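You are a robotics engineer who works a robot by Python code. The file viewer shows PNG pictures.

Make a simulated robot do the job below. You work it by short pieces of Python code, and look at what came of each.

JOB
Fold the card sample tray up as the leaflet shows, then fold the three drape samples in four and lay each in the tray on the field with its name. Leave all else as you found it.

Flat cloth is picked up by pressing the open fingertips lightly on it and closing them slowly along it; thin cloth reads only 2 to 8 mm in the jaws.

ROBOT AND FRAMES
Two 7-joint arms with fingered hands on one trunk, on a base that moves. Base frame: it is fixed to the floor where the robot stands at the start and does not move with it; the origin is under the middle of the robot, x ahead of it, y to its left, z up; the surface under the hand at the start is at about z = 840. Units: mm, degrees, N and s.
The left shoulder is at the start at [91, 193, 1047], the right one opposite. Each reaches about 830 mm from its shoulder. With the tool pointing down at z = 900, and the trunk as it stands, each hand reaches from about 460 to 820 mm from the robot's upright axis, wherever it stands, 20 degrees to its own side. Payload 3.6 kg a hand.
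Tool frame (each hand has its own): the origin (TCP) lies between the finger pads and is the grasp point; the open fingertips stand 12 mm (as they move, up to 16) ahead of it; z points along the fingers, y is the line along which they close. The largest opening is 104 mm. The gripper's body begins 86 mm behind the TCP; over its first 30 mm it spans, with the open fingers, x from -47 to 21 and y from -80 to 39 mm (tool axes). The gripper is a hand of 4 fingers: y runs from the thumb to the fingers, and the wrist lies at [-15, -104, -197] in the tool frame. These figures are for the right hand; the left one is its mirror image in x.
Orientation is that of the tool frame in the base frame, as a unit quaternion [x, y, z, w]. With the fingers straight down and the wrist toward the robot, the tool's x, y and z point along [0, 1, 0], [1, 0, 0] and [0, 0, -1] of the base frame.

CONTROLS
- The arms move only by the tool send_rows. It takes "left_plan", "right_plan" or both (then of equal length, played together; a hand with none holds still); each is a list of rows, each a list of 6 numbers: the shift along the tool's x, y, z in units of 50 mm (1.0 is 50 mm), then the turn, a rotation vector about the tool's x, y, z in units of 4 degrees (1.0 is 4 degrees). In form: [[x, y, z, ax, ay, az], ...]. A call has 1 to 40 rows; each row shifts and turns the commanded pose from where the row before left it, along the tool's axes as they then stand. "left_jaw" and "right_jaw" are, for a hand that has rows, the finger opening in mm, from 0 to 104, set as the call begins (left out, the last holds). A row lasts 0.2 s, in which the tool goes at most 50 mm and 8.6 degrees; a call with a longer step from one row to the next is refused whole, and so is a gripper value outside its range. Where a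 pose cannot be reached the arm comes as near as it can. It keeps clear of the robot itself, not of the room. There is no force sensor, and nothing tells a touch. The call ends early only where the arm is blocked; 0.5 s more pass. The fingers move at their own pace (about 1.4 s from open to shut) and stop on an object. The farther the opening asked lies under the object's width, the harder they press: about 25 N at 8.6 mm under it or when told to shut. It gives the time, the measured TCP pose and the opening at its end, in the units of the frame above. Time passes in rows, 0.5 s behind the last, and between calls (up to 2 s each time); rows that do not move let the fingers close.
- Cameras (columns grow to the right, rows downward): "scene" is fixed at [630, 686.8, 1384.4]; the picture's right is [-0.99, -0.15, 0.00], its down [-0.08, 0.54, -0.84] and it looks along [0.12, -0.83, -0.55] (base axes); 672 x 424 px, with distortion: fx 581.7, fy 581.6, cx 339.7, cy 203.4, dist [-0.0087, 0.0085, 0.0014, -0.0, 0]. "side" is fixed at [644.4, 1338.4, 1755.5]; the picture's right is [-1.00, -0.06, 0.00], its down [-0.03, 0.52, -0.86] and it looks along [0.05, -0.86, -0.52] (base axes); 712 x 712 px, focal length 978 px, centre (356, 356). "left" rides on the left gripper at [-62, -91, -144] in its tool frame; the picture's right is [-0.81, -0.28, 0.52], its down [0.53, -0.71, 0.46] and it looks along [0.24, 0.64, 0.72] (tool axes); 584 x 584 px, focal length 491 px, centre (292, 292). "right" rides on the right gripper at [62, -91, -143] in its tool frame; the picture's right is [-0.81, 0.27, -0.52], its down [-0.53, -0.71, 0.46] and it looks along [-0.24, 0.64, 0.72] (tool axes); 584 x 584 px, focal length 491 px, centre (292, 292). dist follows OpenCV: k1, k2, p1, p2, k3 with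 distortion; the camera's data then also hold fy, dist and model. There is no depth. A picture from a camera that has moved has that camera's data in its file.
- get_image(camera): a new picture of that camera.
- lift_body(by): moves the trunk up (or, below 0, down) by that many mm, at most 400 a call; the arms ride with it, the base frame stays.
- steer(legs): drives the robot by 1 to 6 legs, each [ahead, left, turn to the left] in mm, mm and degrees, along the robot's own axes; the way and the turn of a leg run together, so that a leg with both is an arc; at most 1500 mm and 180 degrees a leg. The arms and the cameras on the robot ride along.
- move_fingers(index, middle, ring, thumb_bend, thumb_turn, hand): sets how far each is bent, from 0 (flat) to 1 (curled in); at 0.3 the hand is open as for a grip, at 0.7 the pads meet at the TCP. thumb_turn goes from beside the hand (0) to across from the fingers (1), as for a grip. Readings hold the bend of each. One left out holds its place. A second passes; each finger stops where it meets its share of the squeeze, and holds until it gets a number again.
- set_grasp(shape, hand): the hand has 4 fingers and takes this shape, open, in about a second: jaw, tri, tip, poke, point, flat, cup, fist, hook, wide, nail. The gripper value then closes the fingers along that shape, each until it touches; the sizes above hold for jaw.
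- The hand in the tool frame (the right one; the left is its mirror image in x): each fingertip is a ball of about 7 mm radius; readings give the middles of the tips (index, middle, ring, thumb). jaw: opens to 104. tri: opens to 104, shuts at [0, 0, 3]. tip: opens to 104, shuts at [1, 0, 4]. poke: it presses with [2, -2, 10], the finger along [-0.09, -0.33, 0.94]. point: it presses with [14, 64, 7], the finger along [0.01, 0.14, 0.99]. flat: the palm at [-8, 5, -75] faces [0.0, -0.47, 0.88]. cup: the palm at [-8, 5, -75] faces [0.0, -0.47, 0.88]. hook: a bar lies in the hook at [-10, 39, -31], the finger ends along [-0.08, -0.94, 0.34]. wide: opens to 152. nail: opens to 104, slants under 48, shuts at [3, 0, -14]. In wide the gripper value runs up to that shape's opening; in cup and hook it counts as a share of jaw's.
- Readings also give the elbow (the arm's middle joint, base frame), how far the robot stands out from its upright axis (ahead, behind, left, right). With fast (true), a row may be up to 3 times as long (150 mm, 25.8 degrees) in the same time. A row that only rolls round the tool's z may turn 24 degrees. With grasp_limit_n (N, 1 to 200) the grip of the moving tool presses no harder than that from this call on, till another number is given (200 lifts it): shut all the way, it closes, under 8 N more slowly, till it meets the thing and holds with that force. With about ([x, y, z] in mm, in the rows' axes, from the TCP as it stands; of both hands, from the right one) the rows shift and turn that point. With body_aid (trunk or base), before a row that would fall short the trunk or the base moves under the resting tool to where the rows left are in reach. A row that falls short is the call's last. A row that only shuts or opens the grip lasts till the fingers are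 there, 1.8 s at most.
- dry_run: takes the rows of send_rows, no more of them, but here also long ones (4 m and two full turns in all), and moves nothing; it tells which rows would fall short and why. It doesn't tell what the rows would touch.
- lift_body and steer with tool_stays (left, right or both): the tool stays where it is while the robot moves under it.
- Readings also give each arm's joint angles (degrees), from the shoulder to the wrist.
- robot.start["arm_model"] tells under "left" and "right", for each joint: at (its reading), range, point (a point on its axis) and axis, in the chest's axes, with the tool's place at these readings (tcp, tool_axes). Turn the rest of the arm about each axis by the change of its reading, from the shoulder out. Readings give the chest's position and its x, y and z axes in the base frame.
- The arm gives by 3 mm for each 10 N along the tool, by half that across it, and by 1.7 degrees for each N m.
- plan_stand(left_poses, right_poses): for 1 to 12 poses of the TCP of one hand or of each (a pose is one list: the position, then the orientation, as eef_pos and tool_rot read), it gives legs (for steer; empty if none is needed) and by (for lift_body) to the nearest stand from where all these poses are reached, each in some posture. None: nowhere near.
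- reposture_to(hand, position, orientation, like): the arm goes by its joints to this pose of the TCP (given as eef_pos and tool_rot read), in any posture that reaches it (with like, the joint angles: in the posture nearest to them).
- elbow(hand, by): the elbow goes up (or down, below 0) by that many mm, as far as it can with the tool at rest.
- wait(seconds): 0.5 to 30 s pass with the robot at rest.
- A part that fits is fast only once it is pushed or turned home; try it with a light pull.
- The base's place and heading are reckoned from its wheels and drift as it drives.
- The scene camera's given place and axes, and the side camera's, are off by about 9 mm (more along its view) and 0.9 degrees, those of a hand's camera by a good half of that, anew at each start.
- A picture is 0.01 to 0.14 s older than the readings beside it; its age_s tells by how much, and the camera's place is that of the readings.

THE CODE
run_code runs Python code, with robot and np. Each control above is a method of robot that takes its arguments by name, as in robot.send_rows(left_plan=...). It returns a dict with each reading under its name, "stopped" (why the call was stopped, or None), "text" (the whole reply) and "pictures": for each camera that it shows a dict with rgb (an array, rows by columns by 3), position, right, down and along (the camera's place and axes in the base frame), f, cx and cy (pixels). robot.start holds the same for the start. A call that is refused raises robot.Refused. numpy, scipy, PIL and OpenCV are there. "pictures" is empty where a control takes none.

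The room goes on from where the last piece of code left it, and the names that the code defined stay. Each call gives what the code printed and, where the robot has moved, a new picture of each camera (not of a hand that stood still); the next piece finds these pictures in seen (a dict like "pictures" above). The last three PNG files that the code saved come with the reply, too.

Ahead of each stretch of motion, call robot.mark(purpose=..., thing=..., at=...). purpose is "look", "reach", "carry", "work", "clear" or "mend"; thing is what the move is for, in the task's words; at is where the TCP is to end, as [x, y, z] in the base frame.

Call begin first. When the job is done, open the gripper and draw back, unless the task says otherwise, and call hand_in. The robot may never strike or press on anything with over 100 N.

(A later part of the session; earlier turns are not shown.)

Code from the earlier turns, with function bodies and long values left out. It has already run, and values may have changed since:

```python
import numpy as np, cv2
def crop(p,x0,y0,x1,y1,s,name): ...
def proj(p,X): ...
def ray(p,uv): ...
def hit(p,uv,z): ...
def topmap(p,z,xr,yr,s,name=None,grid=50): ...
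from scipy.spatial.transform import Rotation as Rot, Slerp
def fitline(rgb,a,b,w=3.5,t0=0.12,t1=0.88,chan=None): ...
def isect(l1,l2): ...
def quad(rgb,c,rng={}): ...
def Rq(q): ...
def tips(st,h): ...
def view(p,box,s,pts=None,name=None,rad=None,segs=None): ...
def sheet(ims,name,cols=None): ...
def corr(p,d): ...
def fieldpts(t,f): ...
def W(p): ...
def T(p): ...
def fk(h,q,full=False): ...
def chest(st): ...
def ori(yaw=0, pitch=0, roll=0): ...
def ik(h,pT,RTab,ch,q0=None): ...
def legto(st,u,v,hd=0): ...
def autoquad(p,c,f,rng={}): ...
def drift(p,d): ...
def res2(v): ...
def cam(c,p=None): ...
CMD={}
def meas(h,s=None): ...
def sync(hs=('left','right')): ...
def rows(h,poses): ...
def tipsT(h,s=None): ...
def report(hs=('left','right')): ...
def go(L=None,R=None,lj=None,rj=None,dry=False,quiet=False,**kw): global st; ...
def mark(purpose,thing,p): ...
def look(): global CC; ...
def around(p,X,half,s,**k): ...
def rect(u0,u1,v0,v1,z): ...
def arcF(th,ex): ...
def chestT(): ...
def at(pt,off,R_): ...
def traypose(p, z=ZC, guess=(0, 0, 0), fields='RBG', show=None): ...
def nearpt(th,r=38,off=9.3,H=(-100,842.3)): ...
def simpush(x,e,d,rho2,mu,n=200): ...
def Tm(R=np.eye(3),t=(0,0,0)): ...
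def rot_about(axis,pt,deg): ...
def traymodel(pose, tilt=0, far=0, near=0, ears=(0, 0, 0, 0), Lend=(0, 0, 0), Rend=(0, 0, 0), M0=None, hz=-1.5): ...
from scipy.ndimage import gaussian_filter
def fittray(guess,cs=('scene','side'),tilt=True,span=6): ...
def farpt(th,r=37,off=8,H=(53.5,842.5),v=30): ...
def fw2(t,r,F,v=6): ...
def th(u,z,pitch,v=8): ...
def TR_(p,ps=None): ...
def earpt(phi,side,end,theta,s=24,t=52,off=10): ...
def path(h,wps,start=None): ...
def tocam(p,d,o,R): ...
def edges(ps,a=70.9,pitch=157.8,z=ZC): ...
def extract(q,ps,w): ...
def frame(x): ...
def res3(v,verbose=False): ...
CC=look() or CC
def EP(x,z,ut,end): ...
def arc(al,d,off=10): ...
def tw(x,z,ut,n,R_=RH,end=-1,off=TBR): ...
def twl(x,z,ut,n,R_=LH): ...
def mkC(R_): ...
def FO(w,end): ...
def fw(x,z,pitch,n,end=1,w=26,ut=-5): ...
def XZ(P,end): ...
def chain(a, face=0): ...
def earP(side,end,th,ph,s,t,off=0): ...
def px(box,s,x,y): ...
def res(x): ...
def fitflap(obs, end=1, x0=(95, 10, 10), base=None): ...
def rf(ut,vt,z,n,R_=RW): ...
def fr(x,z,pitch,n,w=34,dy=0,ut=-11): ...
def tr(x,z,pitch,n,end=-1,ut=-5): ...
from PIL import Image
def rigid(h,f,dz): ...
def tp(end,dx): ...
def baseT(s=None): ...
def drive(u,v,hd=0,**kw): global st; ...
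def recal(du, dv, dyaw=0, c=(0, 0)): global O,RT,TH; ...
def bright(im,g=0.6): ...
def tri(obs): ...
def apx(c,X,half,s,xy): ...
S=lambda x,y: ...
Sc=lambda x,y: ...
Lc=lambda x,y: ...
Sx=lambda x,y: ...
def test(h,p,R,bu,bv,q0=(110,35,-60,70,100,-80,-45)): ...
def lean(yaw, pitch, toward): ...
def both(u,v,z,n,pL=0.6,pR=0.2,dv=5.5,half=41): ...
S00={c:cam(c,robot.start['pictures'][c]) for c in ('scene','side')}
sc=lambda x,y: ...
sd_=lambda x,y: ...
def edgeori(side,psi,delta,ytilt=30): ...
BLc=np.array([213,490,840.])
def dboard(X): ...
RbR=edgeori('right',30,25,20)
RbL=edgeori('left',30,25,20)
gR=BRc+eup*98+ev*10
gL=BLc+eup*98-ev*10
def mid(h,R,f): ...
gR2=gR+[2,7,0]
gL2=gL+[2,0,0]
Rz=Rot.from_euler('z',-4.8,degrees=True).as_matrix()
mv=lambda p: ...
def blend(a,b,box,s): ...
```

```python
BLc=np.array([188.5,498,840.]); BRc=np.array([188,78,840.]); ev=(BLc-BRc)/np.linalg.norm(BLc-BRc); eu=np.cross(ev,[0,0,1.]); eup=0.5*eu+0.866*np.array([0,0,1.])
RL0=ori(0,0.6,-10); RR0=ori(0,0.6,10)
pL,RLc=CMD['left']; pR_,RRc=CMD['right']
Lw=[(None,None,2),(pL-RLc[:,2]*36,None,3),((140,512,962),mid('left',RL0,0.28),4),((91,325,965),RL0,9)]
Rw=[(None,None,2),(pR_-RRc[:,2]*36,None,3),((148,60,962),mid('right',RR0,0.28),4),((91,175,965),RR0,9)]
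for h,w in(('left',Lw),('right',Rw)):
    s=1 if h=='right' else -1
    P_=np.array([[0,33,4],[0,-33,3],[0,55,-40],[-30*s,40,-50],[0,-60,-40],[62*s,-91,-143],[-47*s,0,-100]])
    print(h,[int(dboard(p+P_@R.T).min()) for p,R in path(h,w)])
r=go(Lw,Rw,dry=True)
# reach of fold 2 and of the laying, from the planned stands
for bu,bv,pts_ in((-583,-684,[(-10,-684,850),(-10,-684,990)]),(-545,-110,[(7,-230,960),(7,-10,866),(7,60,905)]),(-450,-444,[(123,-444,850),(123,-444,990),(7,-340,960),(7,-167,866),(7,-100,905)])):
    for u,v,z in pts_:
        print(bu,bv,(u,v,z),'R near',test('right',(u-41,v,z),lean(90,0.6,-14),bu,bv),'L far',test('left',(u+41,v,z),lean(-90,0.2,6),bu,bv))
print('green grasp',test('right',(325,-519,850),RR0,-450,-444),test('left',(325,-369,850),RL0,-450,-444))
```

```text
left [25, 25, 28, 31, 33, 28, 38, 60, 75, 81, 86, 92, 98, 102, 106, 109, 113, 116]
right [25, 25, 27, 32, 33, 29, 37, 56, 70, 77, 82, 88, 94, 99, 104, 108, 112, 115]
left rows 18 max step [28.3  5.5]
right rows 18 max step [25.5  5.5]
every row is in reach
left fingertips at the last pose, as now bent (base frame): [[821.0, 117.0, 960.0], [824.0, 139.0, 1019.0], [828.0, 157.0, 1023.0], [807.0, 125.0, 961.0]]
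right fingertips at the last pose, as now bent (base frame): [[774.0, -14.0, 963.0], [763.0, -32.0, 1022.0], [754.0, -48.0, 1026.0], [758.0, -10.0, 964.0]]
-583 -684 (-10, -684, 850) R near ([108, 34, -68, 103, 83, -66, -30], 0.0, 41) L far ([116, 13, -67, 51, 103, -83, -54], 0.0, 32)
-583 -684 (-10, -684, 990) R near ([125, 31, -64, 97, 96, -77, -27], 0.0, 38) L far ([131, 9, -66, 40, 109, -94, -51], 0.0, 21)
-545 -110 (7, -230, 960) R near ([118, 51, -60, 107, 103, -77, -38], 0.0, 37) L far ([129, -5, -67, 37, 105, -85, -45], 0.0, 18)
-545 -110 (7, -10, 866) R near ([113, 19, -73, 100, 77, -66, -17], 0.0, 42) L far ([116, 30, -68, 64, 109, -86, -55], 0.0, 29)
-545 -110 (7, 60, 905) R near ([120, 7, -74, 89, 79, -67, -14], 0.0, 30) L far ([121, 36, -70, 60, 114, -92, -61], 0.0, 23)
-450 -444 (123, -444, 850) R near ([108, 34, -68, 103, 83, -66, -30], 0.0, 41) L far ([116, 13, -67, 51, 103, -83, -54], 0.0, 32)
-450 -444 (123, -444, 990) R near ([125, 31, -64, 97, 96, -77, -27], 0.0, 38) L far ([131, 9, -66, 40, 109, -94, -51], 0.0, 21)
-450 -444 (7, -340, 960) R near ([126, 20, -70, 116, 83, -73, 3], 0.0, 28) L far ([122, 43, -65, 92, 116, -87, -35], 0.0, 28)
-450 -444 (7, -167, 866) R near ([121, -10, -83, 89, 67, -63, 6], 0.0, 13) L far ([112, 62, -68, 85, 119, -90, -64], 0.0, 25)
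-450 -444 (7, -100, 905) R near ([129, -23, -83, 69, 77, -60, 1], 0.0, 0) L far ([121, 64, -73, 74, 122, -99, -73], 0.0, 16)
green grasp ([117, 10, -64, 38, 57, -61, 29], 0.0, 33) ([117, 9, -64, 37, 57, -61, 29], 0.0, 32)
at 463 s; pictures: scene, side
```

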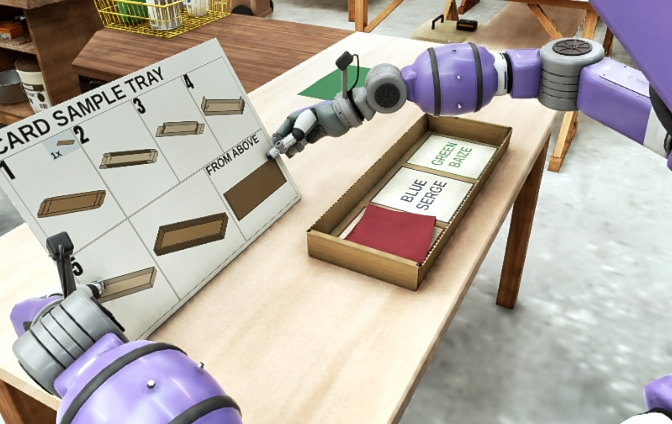

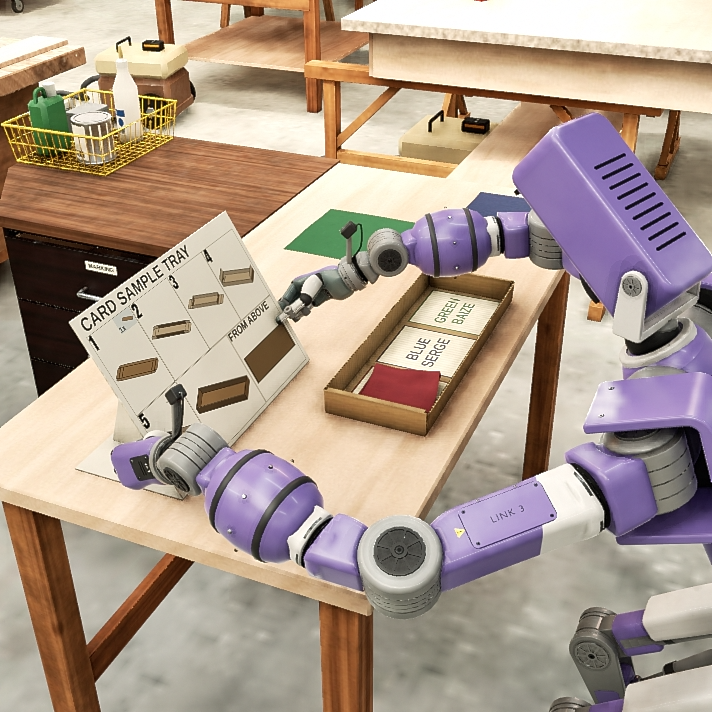

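```python
mark('clear','leaflet',(91,175,965))
go(Lw,Rw,lj=52,rj=52)
look()
sheet([blend(S00['scene'],CC['scene'],(0,0,420,424),2.2),blend(S00['side'],CC['side'],(0,150,400,550),2.3)],'e.png')
```

```text
t 469.1 stopped None
left pos [ 88.8 321.6 962.2] err [-2.2 -3.4 -2.8] rot err [-0.1 -0.6 -0.3] open 52.8 q [126.1, 36.1, -71.3, 99.3, 65.1, -83.1, 63.8]
   tips [[122.6, 320.7, 958.4], [84.9, 339.2, 1007.2], [81.8, 355.4, 1012.6], [55.1, 321.5, 959.4]] tool [[-0.1, 33.8, 3.9], [9.4, -4.0, -47.4], [24.4, -7.2, -55.5], [0.2, -33.7, 2.8]]
right pos [ 89.5 176.3 965.2] err [-1.5  1.3  0.2] rot err [0.2 0.1 0.4] open 51.1 q [153.1, 36.1, -107.2, 98.8, 82.3, -61.5, 70.3]
   tips [[122.8, 177.4, 960.8], [86.6, 159.0, 1010.1], [83.3, 141.6, 1014.9], [55.8, 175.8, 962.0]] tool [[0.1, 33.3, 4.1], [-9.1, -3.6, -47.2], [-25.3, -7.1, -55.0], [-0.9, -33.7, 3.5]]
>> left joints allow a turn about the tool's z of: [120.0, -110.0]
>> right joints allow a turn about the tool's z of: [110.0, -120.0]
at 469 s; pictures: scene, right, left, side, e.png
```

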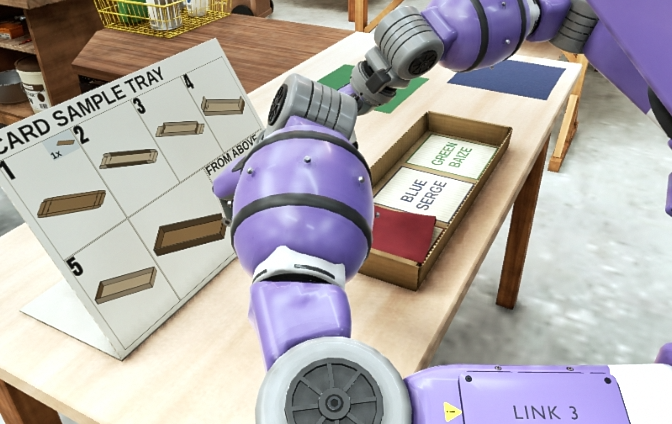

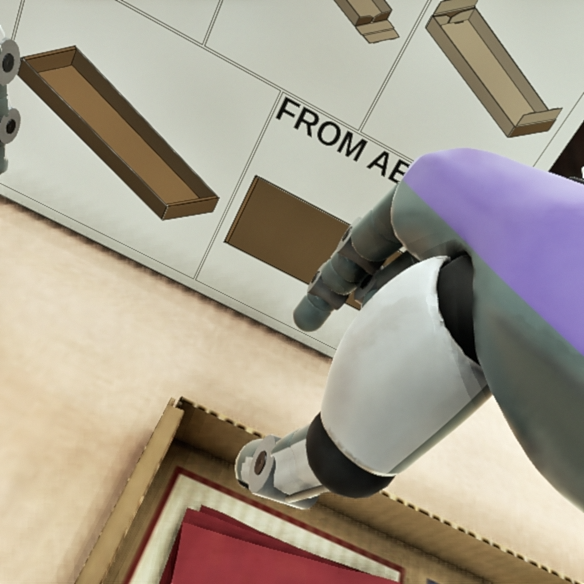

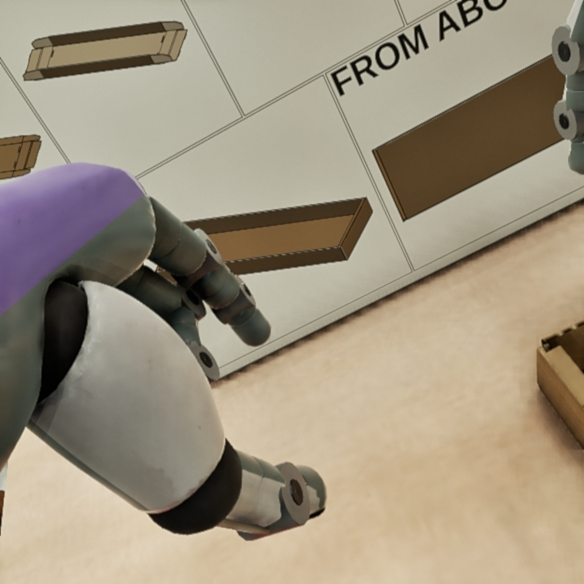

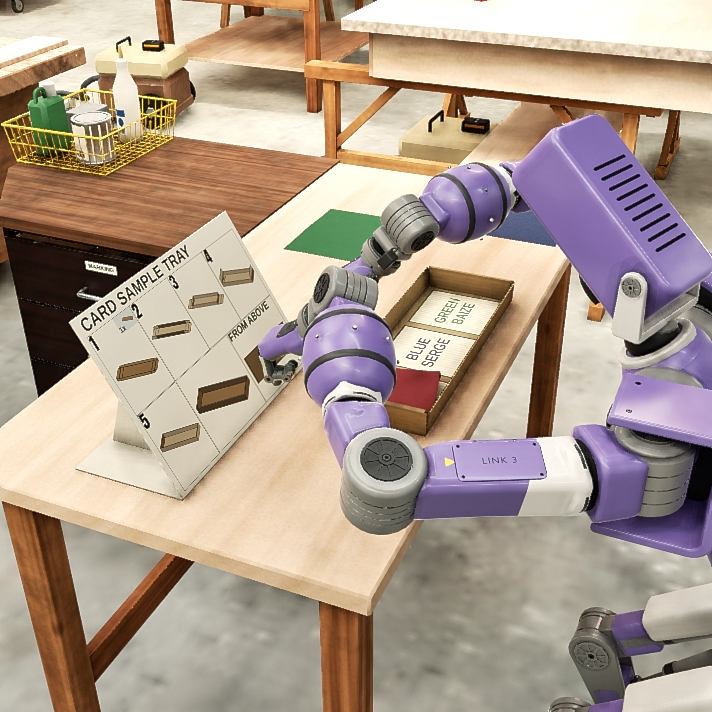

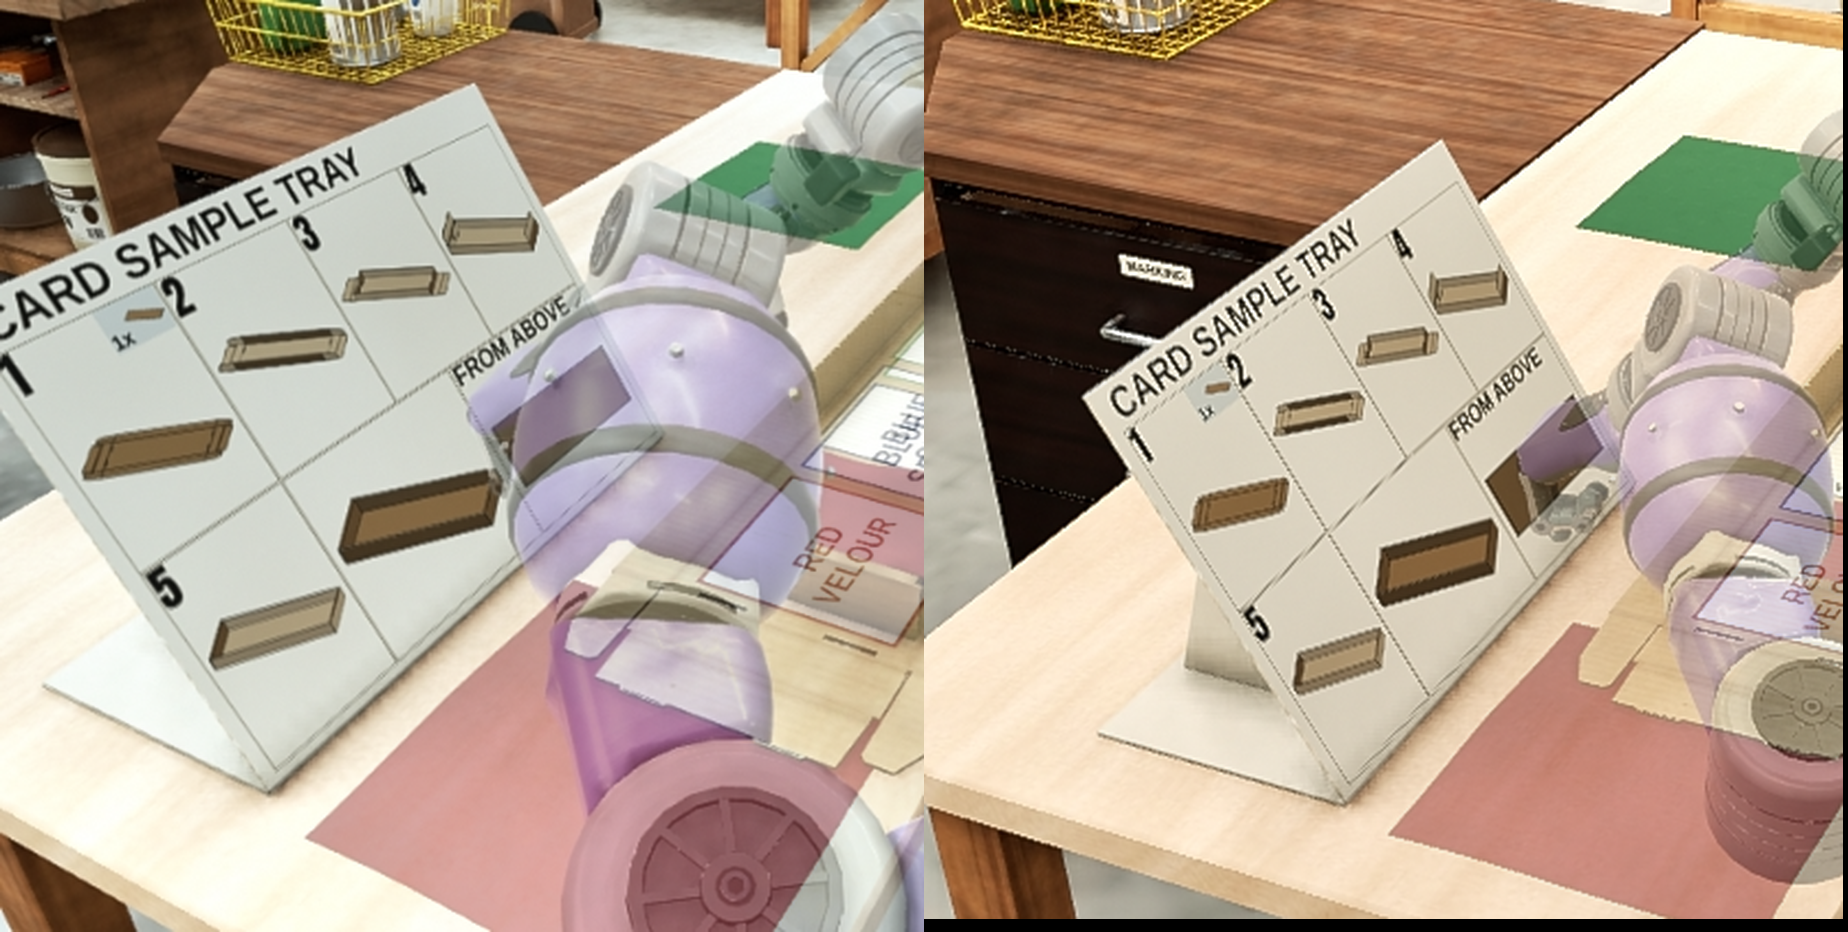

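```python
Cb={c:CC[c] for c in CC}
sheet([topmap(CC['scene'],841.5,(-160,200),(-880,-500),2.4),topmap(S00['side'],841.5,(-160,200),(-880,-500),2.4)],'e.png')
mark('reach','blue serge sample',(26,-759,965))
drive(-583,-684,0)
look()
sheet([topmap(CC[c],841.5,(-160,500),(-950,-300),1.4) for c in('left','right')],'g.png')
```

```text
leg [-6.720e+01 -9.336e+02 -3.000e-01]
(array([-579.46511262, -703.66125125]), np.float64(-0.5358072235918137))
t 477.5 stopped None
left pos [  30.3 -636.5  961.7] err [-2.2 -3.4 -2.8] rot err [-0.1 -0.6 -0.3] open 52.8 q [126.1, 36.1, -71.4, 99.3, 65.1, -83.1, 63.8]
   tips [[64.1, -637.6, 957.8], [26.6, -618.9, 1006.8], [23.6, -602.7, 1012.1], [-3.4, -636.3, 959.0]] tool [[-0.1, 33.8, 3.9], [9.4, -4.0, -47.4], [24.4, -7.2, -55.5], [0.2, -33.7, 2.8]]
right pos [  27.  -780.9  964.3] err [-1.4  1.3  0.2] rot err [0.2 0.1 0.4] open 51.1 q [153.1, 36.1, -107.2, 98.8, 82.3, -61.6, 70.3]
   tips [[60.3, -780.1, 960.0], [23.8, -798.2, 1009.2], [20.3, -815.5, 1014.0], [-6.7, -781.1, 961.0]] tool [[0.1, 33.3, 4.1], [-9.1, -3.6, -47.2], [-25.3, -7.1, -55.0], [-0.9, -33.7, 3.5]]
at 478 s; pictures: scene, right, left, side, e.png, g.png
```

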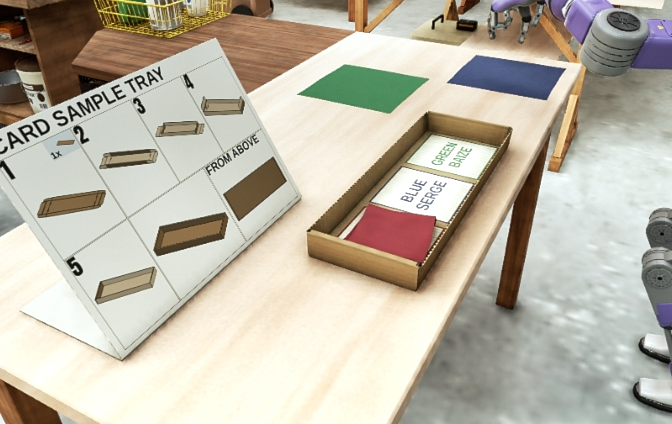

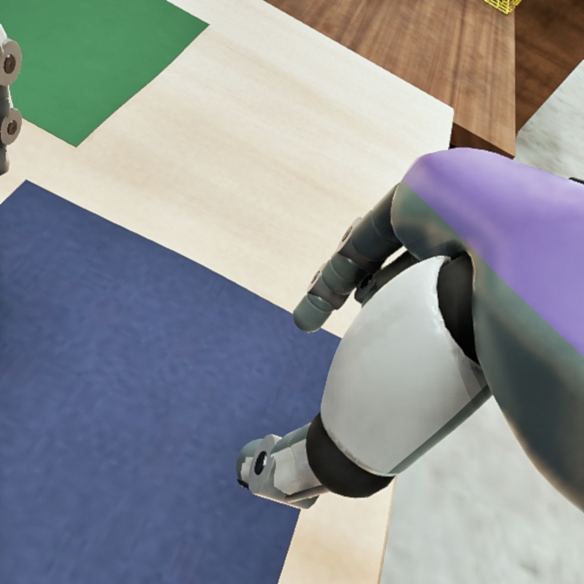

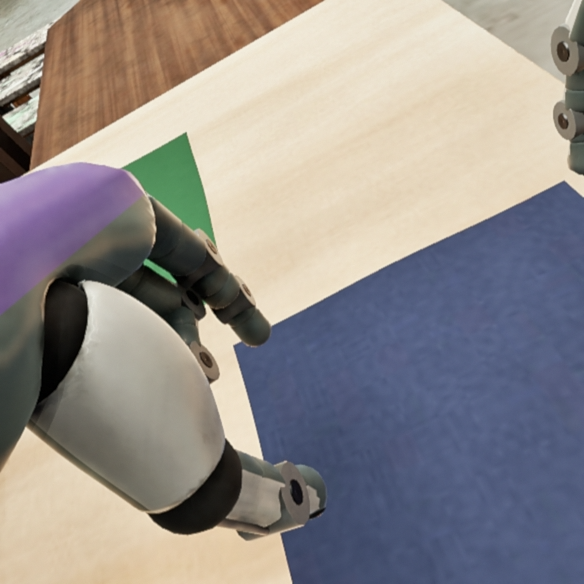

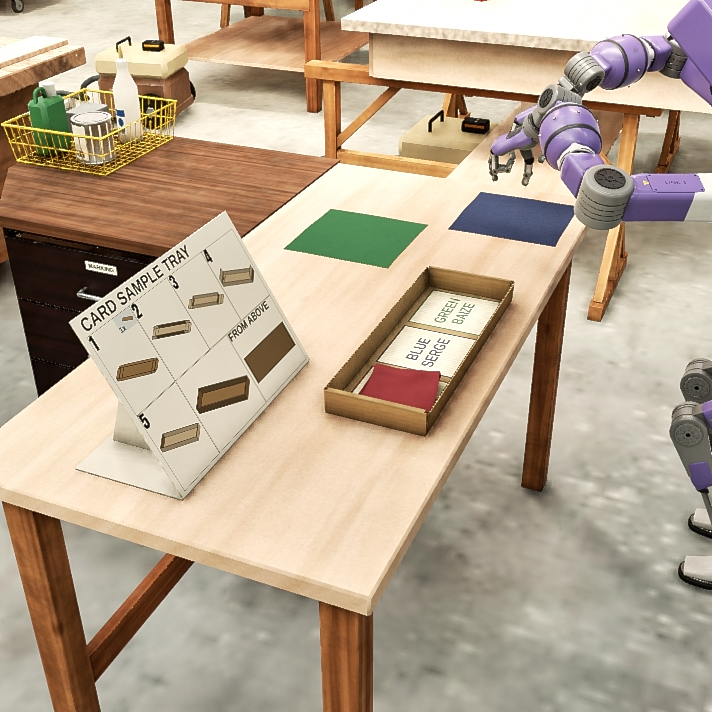

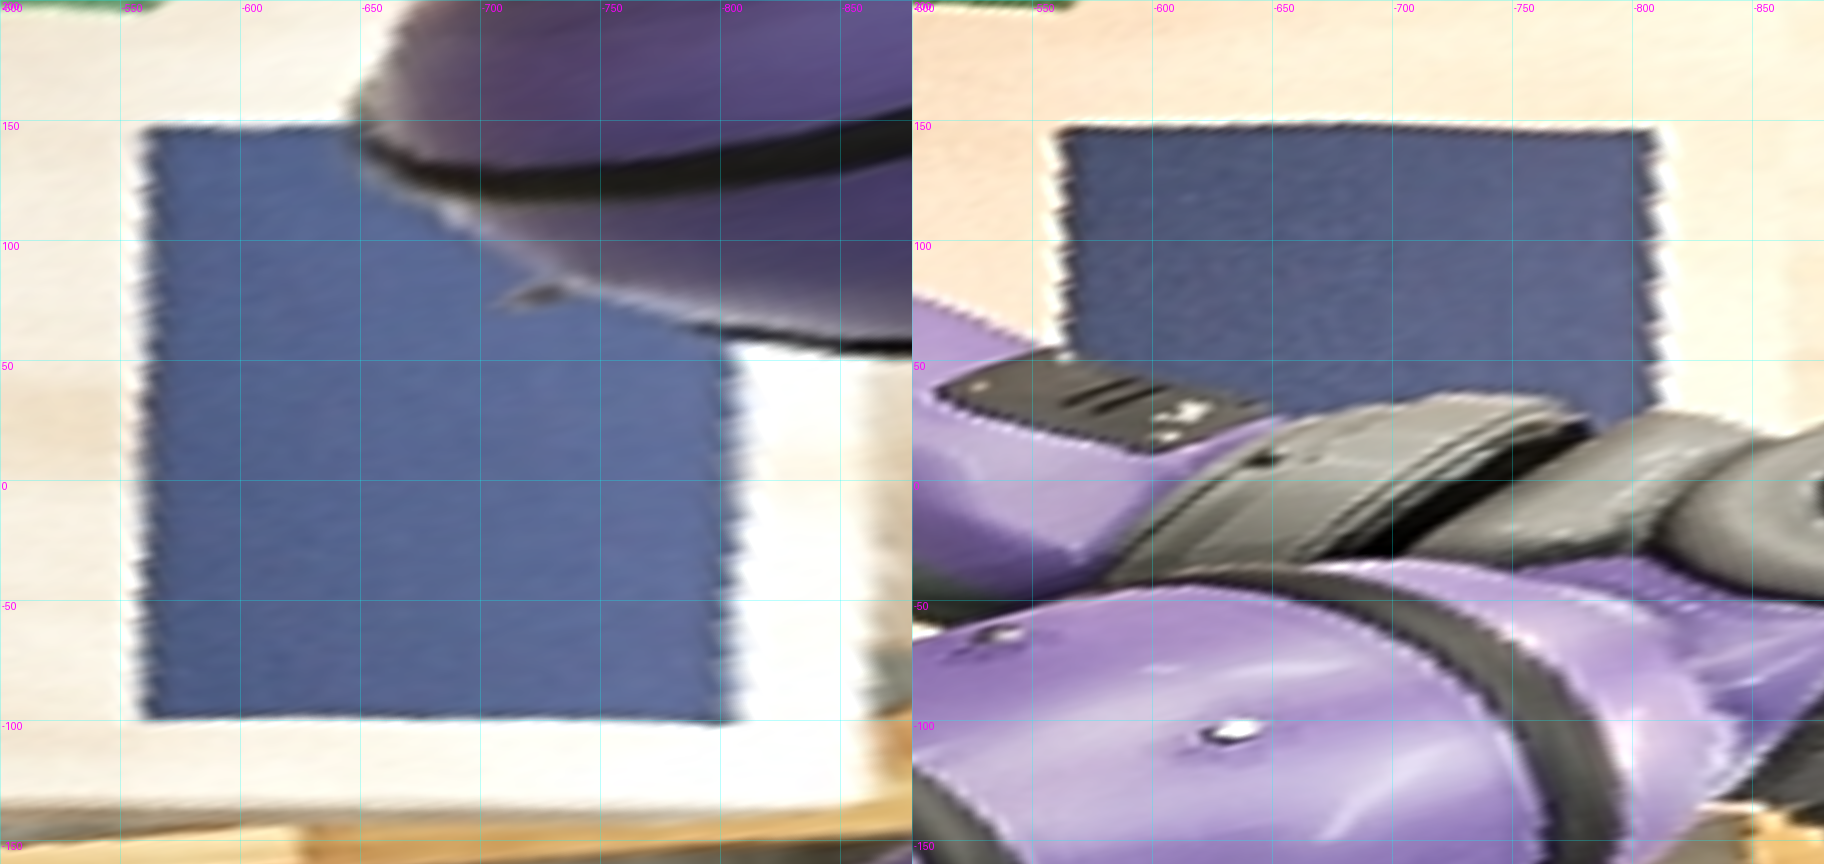

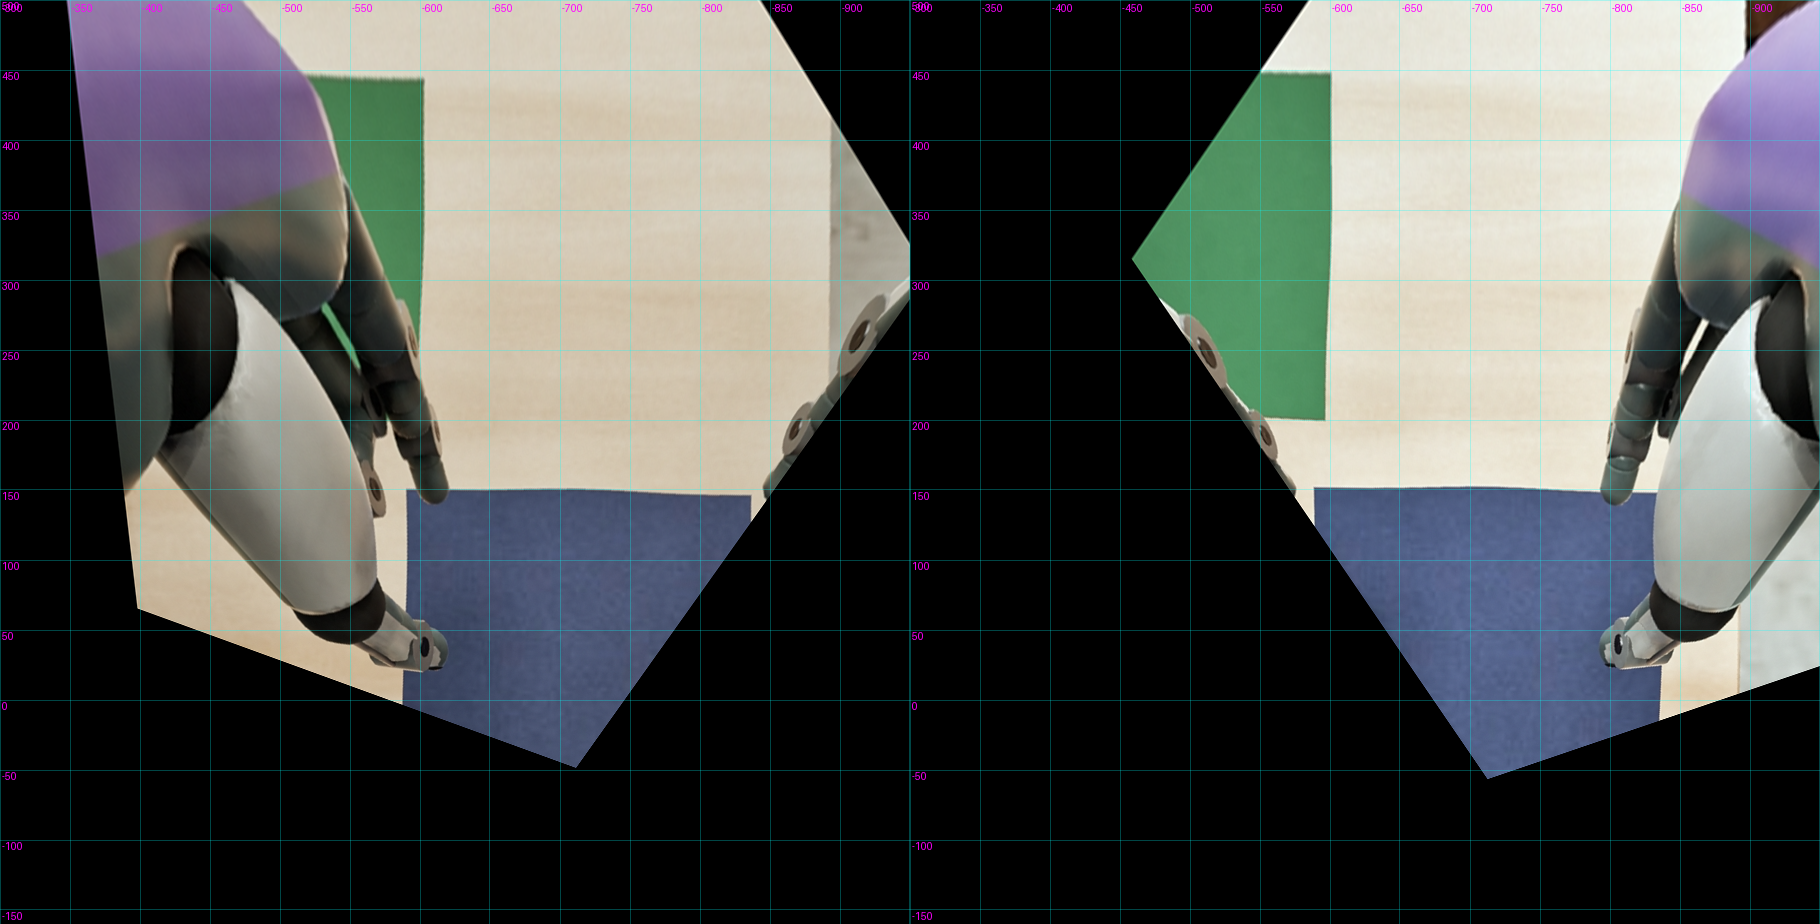

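```python
recal(2,-28.5,-0.4,c=(147,-684))
look()
print(baseT()); report()
sheet([topmap(CC[c],841.5,(-130,230),(-860,-500),1.3) for c in('left','right','scene','side')],'e.png')
def clothedges(c,col,ur,vr,z=841.5,s=2):
    I=np.array(topmap(CC[c] if isinstance(c,str) else c,z,ur,vr,s,grid=0)).astype(float)
    m={'blue':I[...,2]-I[...,0],'green':I[...,1]-I[...,0]}[col]
    return I,m
for c in('left','right','scene','side'):
    I,m=clothedges(c,'blue',(-130,180),(-850,-520))
    L_=I.mean(2)
    out=[]
    for v in(-580,-610,-684,-760,-790):
        j=int((-520-v)*2); col=L_[:,j-6:j+6].mean(1); g=np.gradient(gaussian_filter(col,1.5))
        far=180-np.argmin(g[:140])/2; near=180-(480+np.argmax(g[480:]))/2
        out.append((v,far,near))
    print(c,out)
```

```text
(array([-581.50906605, -680.24707121]), np.float64(-0.13580722359181152))
t 477.5 stopped None
left pos [  27.8 -608.8  961.7] err [-2.2 -3.4 -2.8] rot err [-0.1 -0.6 -0.3] open 52.8 q [126.1, 36.1, -71.4, 99.3, 65.1, -83.1, 63.8]
   tips [[61.5, -609.7, 957.8], [23.9, -591.3, 1006.8], [20.8, -575.1, 1012.1], [-6.0, -608.9, 959.0]] tool [[-0.1, 33.8, 3.9], [9.4, -4.0, -47.4], [24.4, -7.2, -55.5], [0.2, -33.7, 2.8]]
right pos [  25.5 -753.2  964.3] err [-1.5  1.3  0.2] rot err [0.2 0.1 0.4] open 51.1 q [153.1, 36.1, -107.2, 98.8, 82.3, -61.6, 70.3]
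   tips [[58.7, -752.2, 960.0], [22.4, -770.6, 1009.2], [19.0, -787.9, 1014.0], [-8.3, -753.7, 961.0]] tool [[0.1, 33.3, 4.1], [-9.1, -3.6, -47.2], [-25.3, -7.1, -55.0], [-0.9, -33.7, 3.5]]
left [(-580, np.float64(178.5), np.float64(-60.0)), (-610, np.float64(148.0), np.float64(-60.0)), (-684, np.float64(149.0), np.float64(-60.0)), (-760, np.float64(146.0), np.float64(-60.0)), (-790, np.float64(145.5), np.float64(-60.0))]
right [(-580, np.float64(149.0), np.float64(-60.0)), (-610, np.float64(149.5), np.float64(-60.0)), (-684, np.float64(150.5), np.float64(-62.5)), (-760, np.float64(147.5), np.float64(-60.0)), (-790, np.float64(147.5), np.float64(-60.0))]
scene [(-580, np.float64(147.5), np.float64(-99.5)), (-610, np.float64(147.0), np.float64(-99.0)), (-684, np.float64(149.0), np.float64(-100.0)), (-760, np.float64(145.5), np.float64(-100.0)), (-790, np.float64(145.5), np.float64(-101.5))]
side [(-580, np.float64(147.5), np.float64(-100.0)), (-610, np.float64(147.5), np.float64(-99.0)), (-684, np.float64(149.0), np.float64(-99.5)), (-760, np.float64(146.0), np.float64(-98.0)), (-790, np.float64(146.0), np.float64(-90.0))]
at 478 s; pictures: e.png
```

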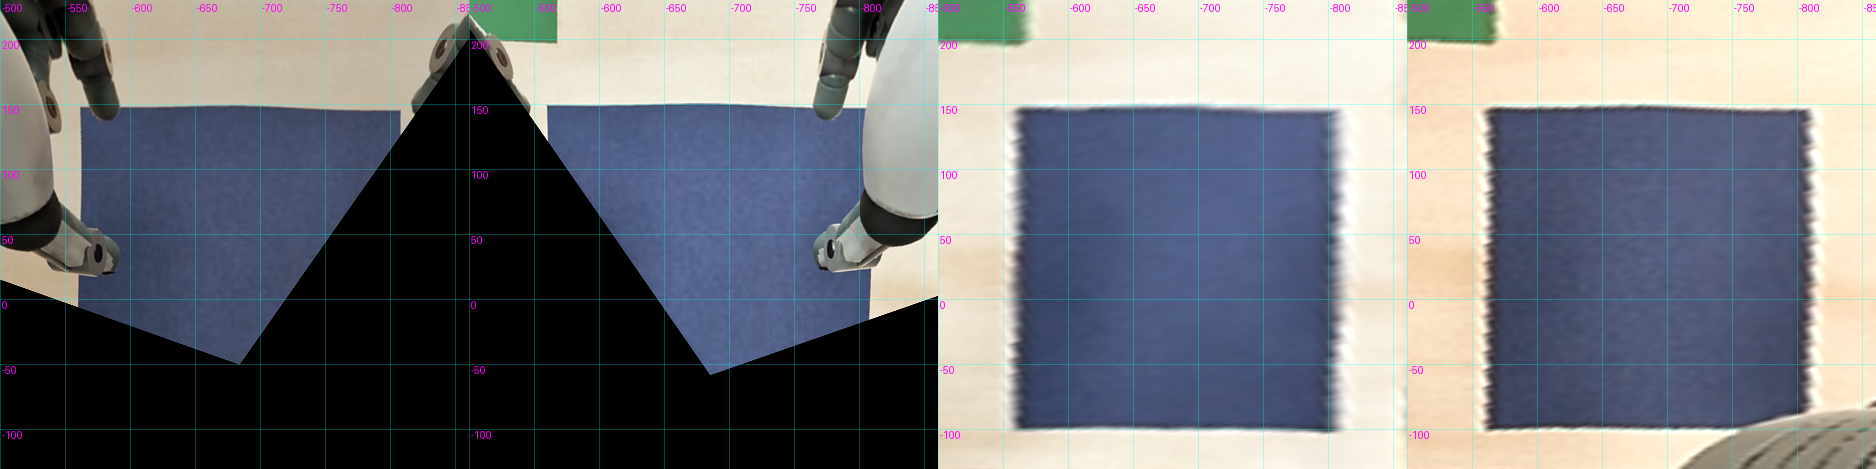

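```python
gL=np.array([28.5,-606.5,851.5]); gR=np.array([27,-760.5,850.2])
mark('reach','blue serge sample',gR)
go([(gL+[0,0,12],RL0,4),(gL,RL0,3)],[(gR+[0,0,12],RR0,4),(gR,RR0,3)])
look()
sheet([view(CC[c],(100,200,500,584),2) for c in('left','right')],'e.png')
```

```text
t 479.4 stopped None
left pos [  26.7 -610.5  852.2] err [-1.8 -4.   0.7] rot err [-0.  -0.3 -0.3] open 52.9 q [114.3, 38.0, -76.3, 102.7, 53.8, -73.7, 68.1]
   tips [[60.4, -611.4, 848.2], [23.0, -592.9, 897.3], [19.9, -576.7, 902.6], [-7.1, -610.6, 849.6]] tool [[-0.1, 33.8, 3.9], [9.4, -4.0, -47.4], [24.4, -7.2, -55.5], [0.2, -33.7, 2.8]]
right pos [  26.8 -758.2  852.4] err [-0.2  2.3  2.2] rot err [ 0.2 -0.3  0.3] open 51.4 q [141.9, 37.3, -112.8, 102.9, 65.5, -53.2, 80.7]
   tips [[60.0, -757.2, 848.2], [23.5, -775.5, 897.3], [20.1, -792.8, 902.1], [-7.0, -758.7, 849.0]] tool [[0.1, 33.3, 4.1], [-9.1, -3.6, -47.2], [-25.3, -7.1, -55.0], [-0.9, -33.7, 3.5]]
>> left joints allow a turn about the tool's z of: [130.0, -130.0]
>> right joints allow a turn about the tool's z of: [130.0, -130.0]
at 479 s; pictures: scene, right, left, side, e.png
```

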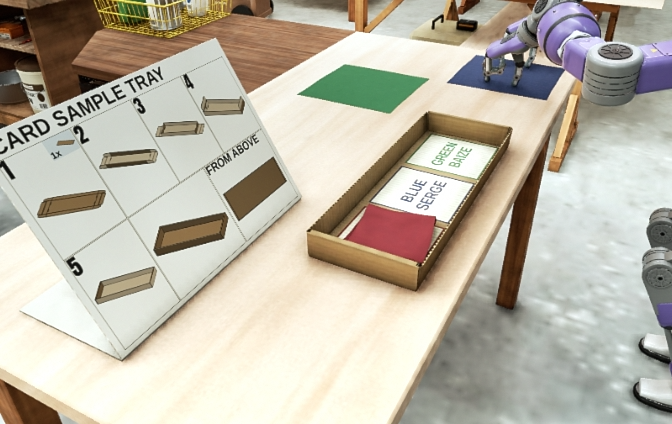

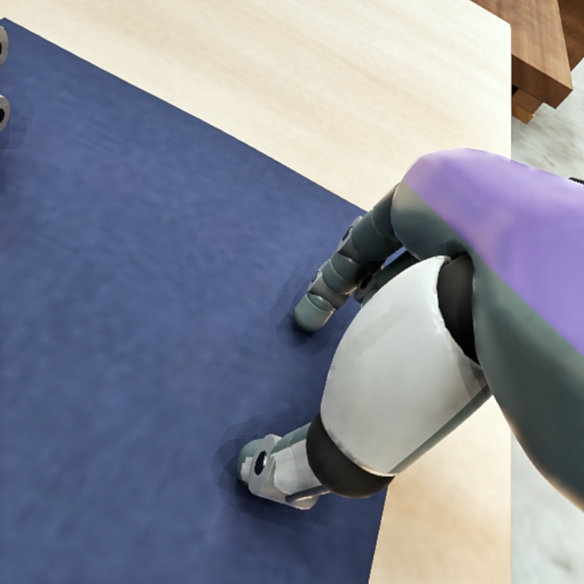

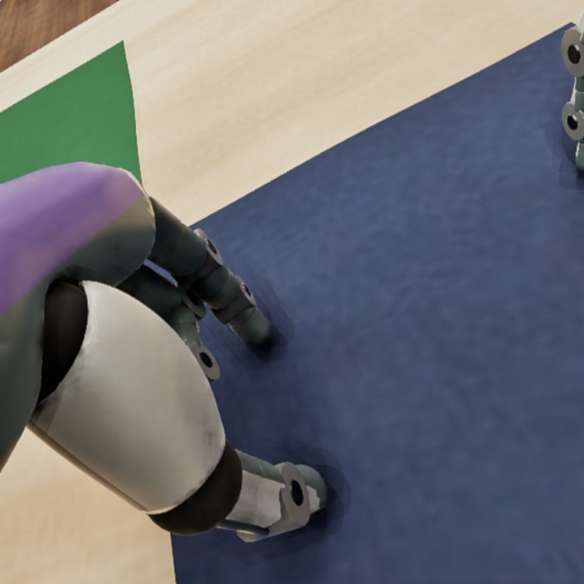

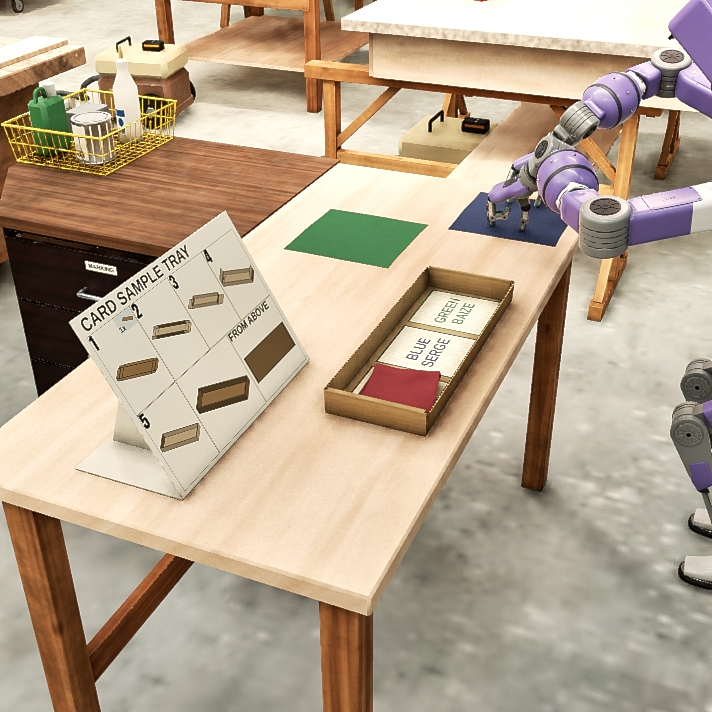

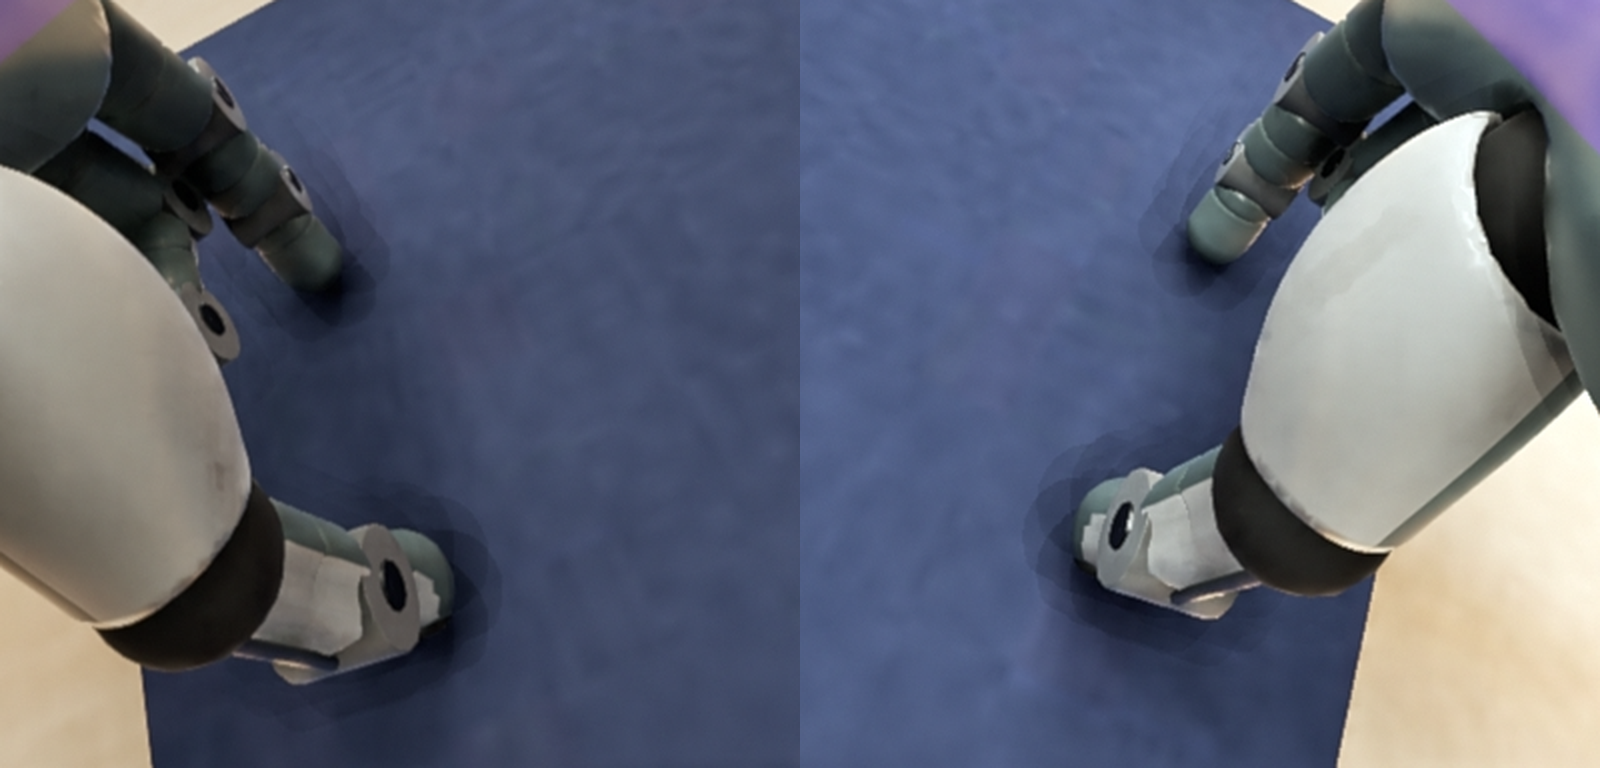

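```python
go([(None,None,12)],[(None,None,12)],lj=0,rj=0,grasp_limit_n=7.9)
look()
sheet([view(CC[c],(100,200,500,584),2) for c in('left','right')],'e.png')
sheet([topmap(CC[c],841.5,(-130,230),(-860,-500),1.3) for c in('left','right','scene','side')],'g.png')
```

```text
t 482.5 stopped None
left pos [  25.3 -611.4  853.2] err [-3.2 -4.9  1.7] rot err [-0.3 -0.7 -0.4] open 0.0 q [114.2, 38.2, -76.3, 103.1, 53.5, -73.6, 68.4]
   tips [[27.0, -614.4, 849.6], [20.9, -593.4, 903.4], [18.9, -578.0, 909.5], [12.4, -613.0, 850.8]] tool [[-2.3, 1.7, 4.1], [8.7, -4.4, -52.6], [22.8, -6.5, -61.4], [-1.2, -12.9, 2.6]]
right pos [  25.1 -758.2  852.6] err [-1.9  2.3  2.4] rot err [ 0.3 -0.1  0.3] open 0.1 q [142.0, 37.2, -112.7, 102.8, 65.9, -53.3, 80.6]
   tips [[29.6, -755.4, 848.6], [23.7, -777.0, 904.2], [18.6, -793.8, 908.9], [14.8, -760.7, 849.5]] tool [[2.0, 4.5, 4.4], [-9.3, -2.0, -54.1], [-25.0, -7.2, -61.7], [-3.0, -10.3, 2.7]]
>> left joints allow a turn about the tool's z of: [130.0, -130.0]
>> right joints allow a turn about the tool's z of: [130.0, -130.0]
at 482 s; pictures: scene, right, left, side, e.png, g.png
```

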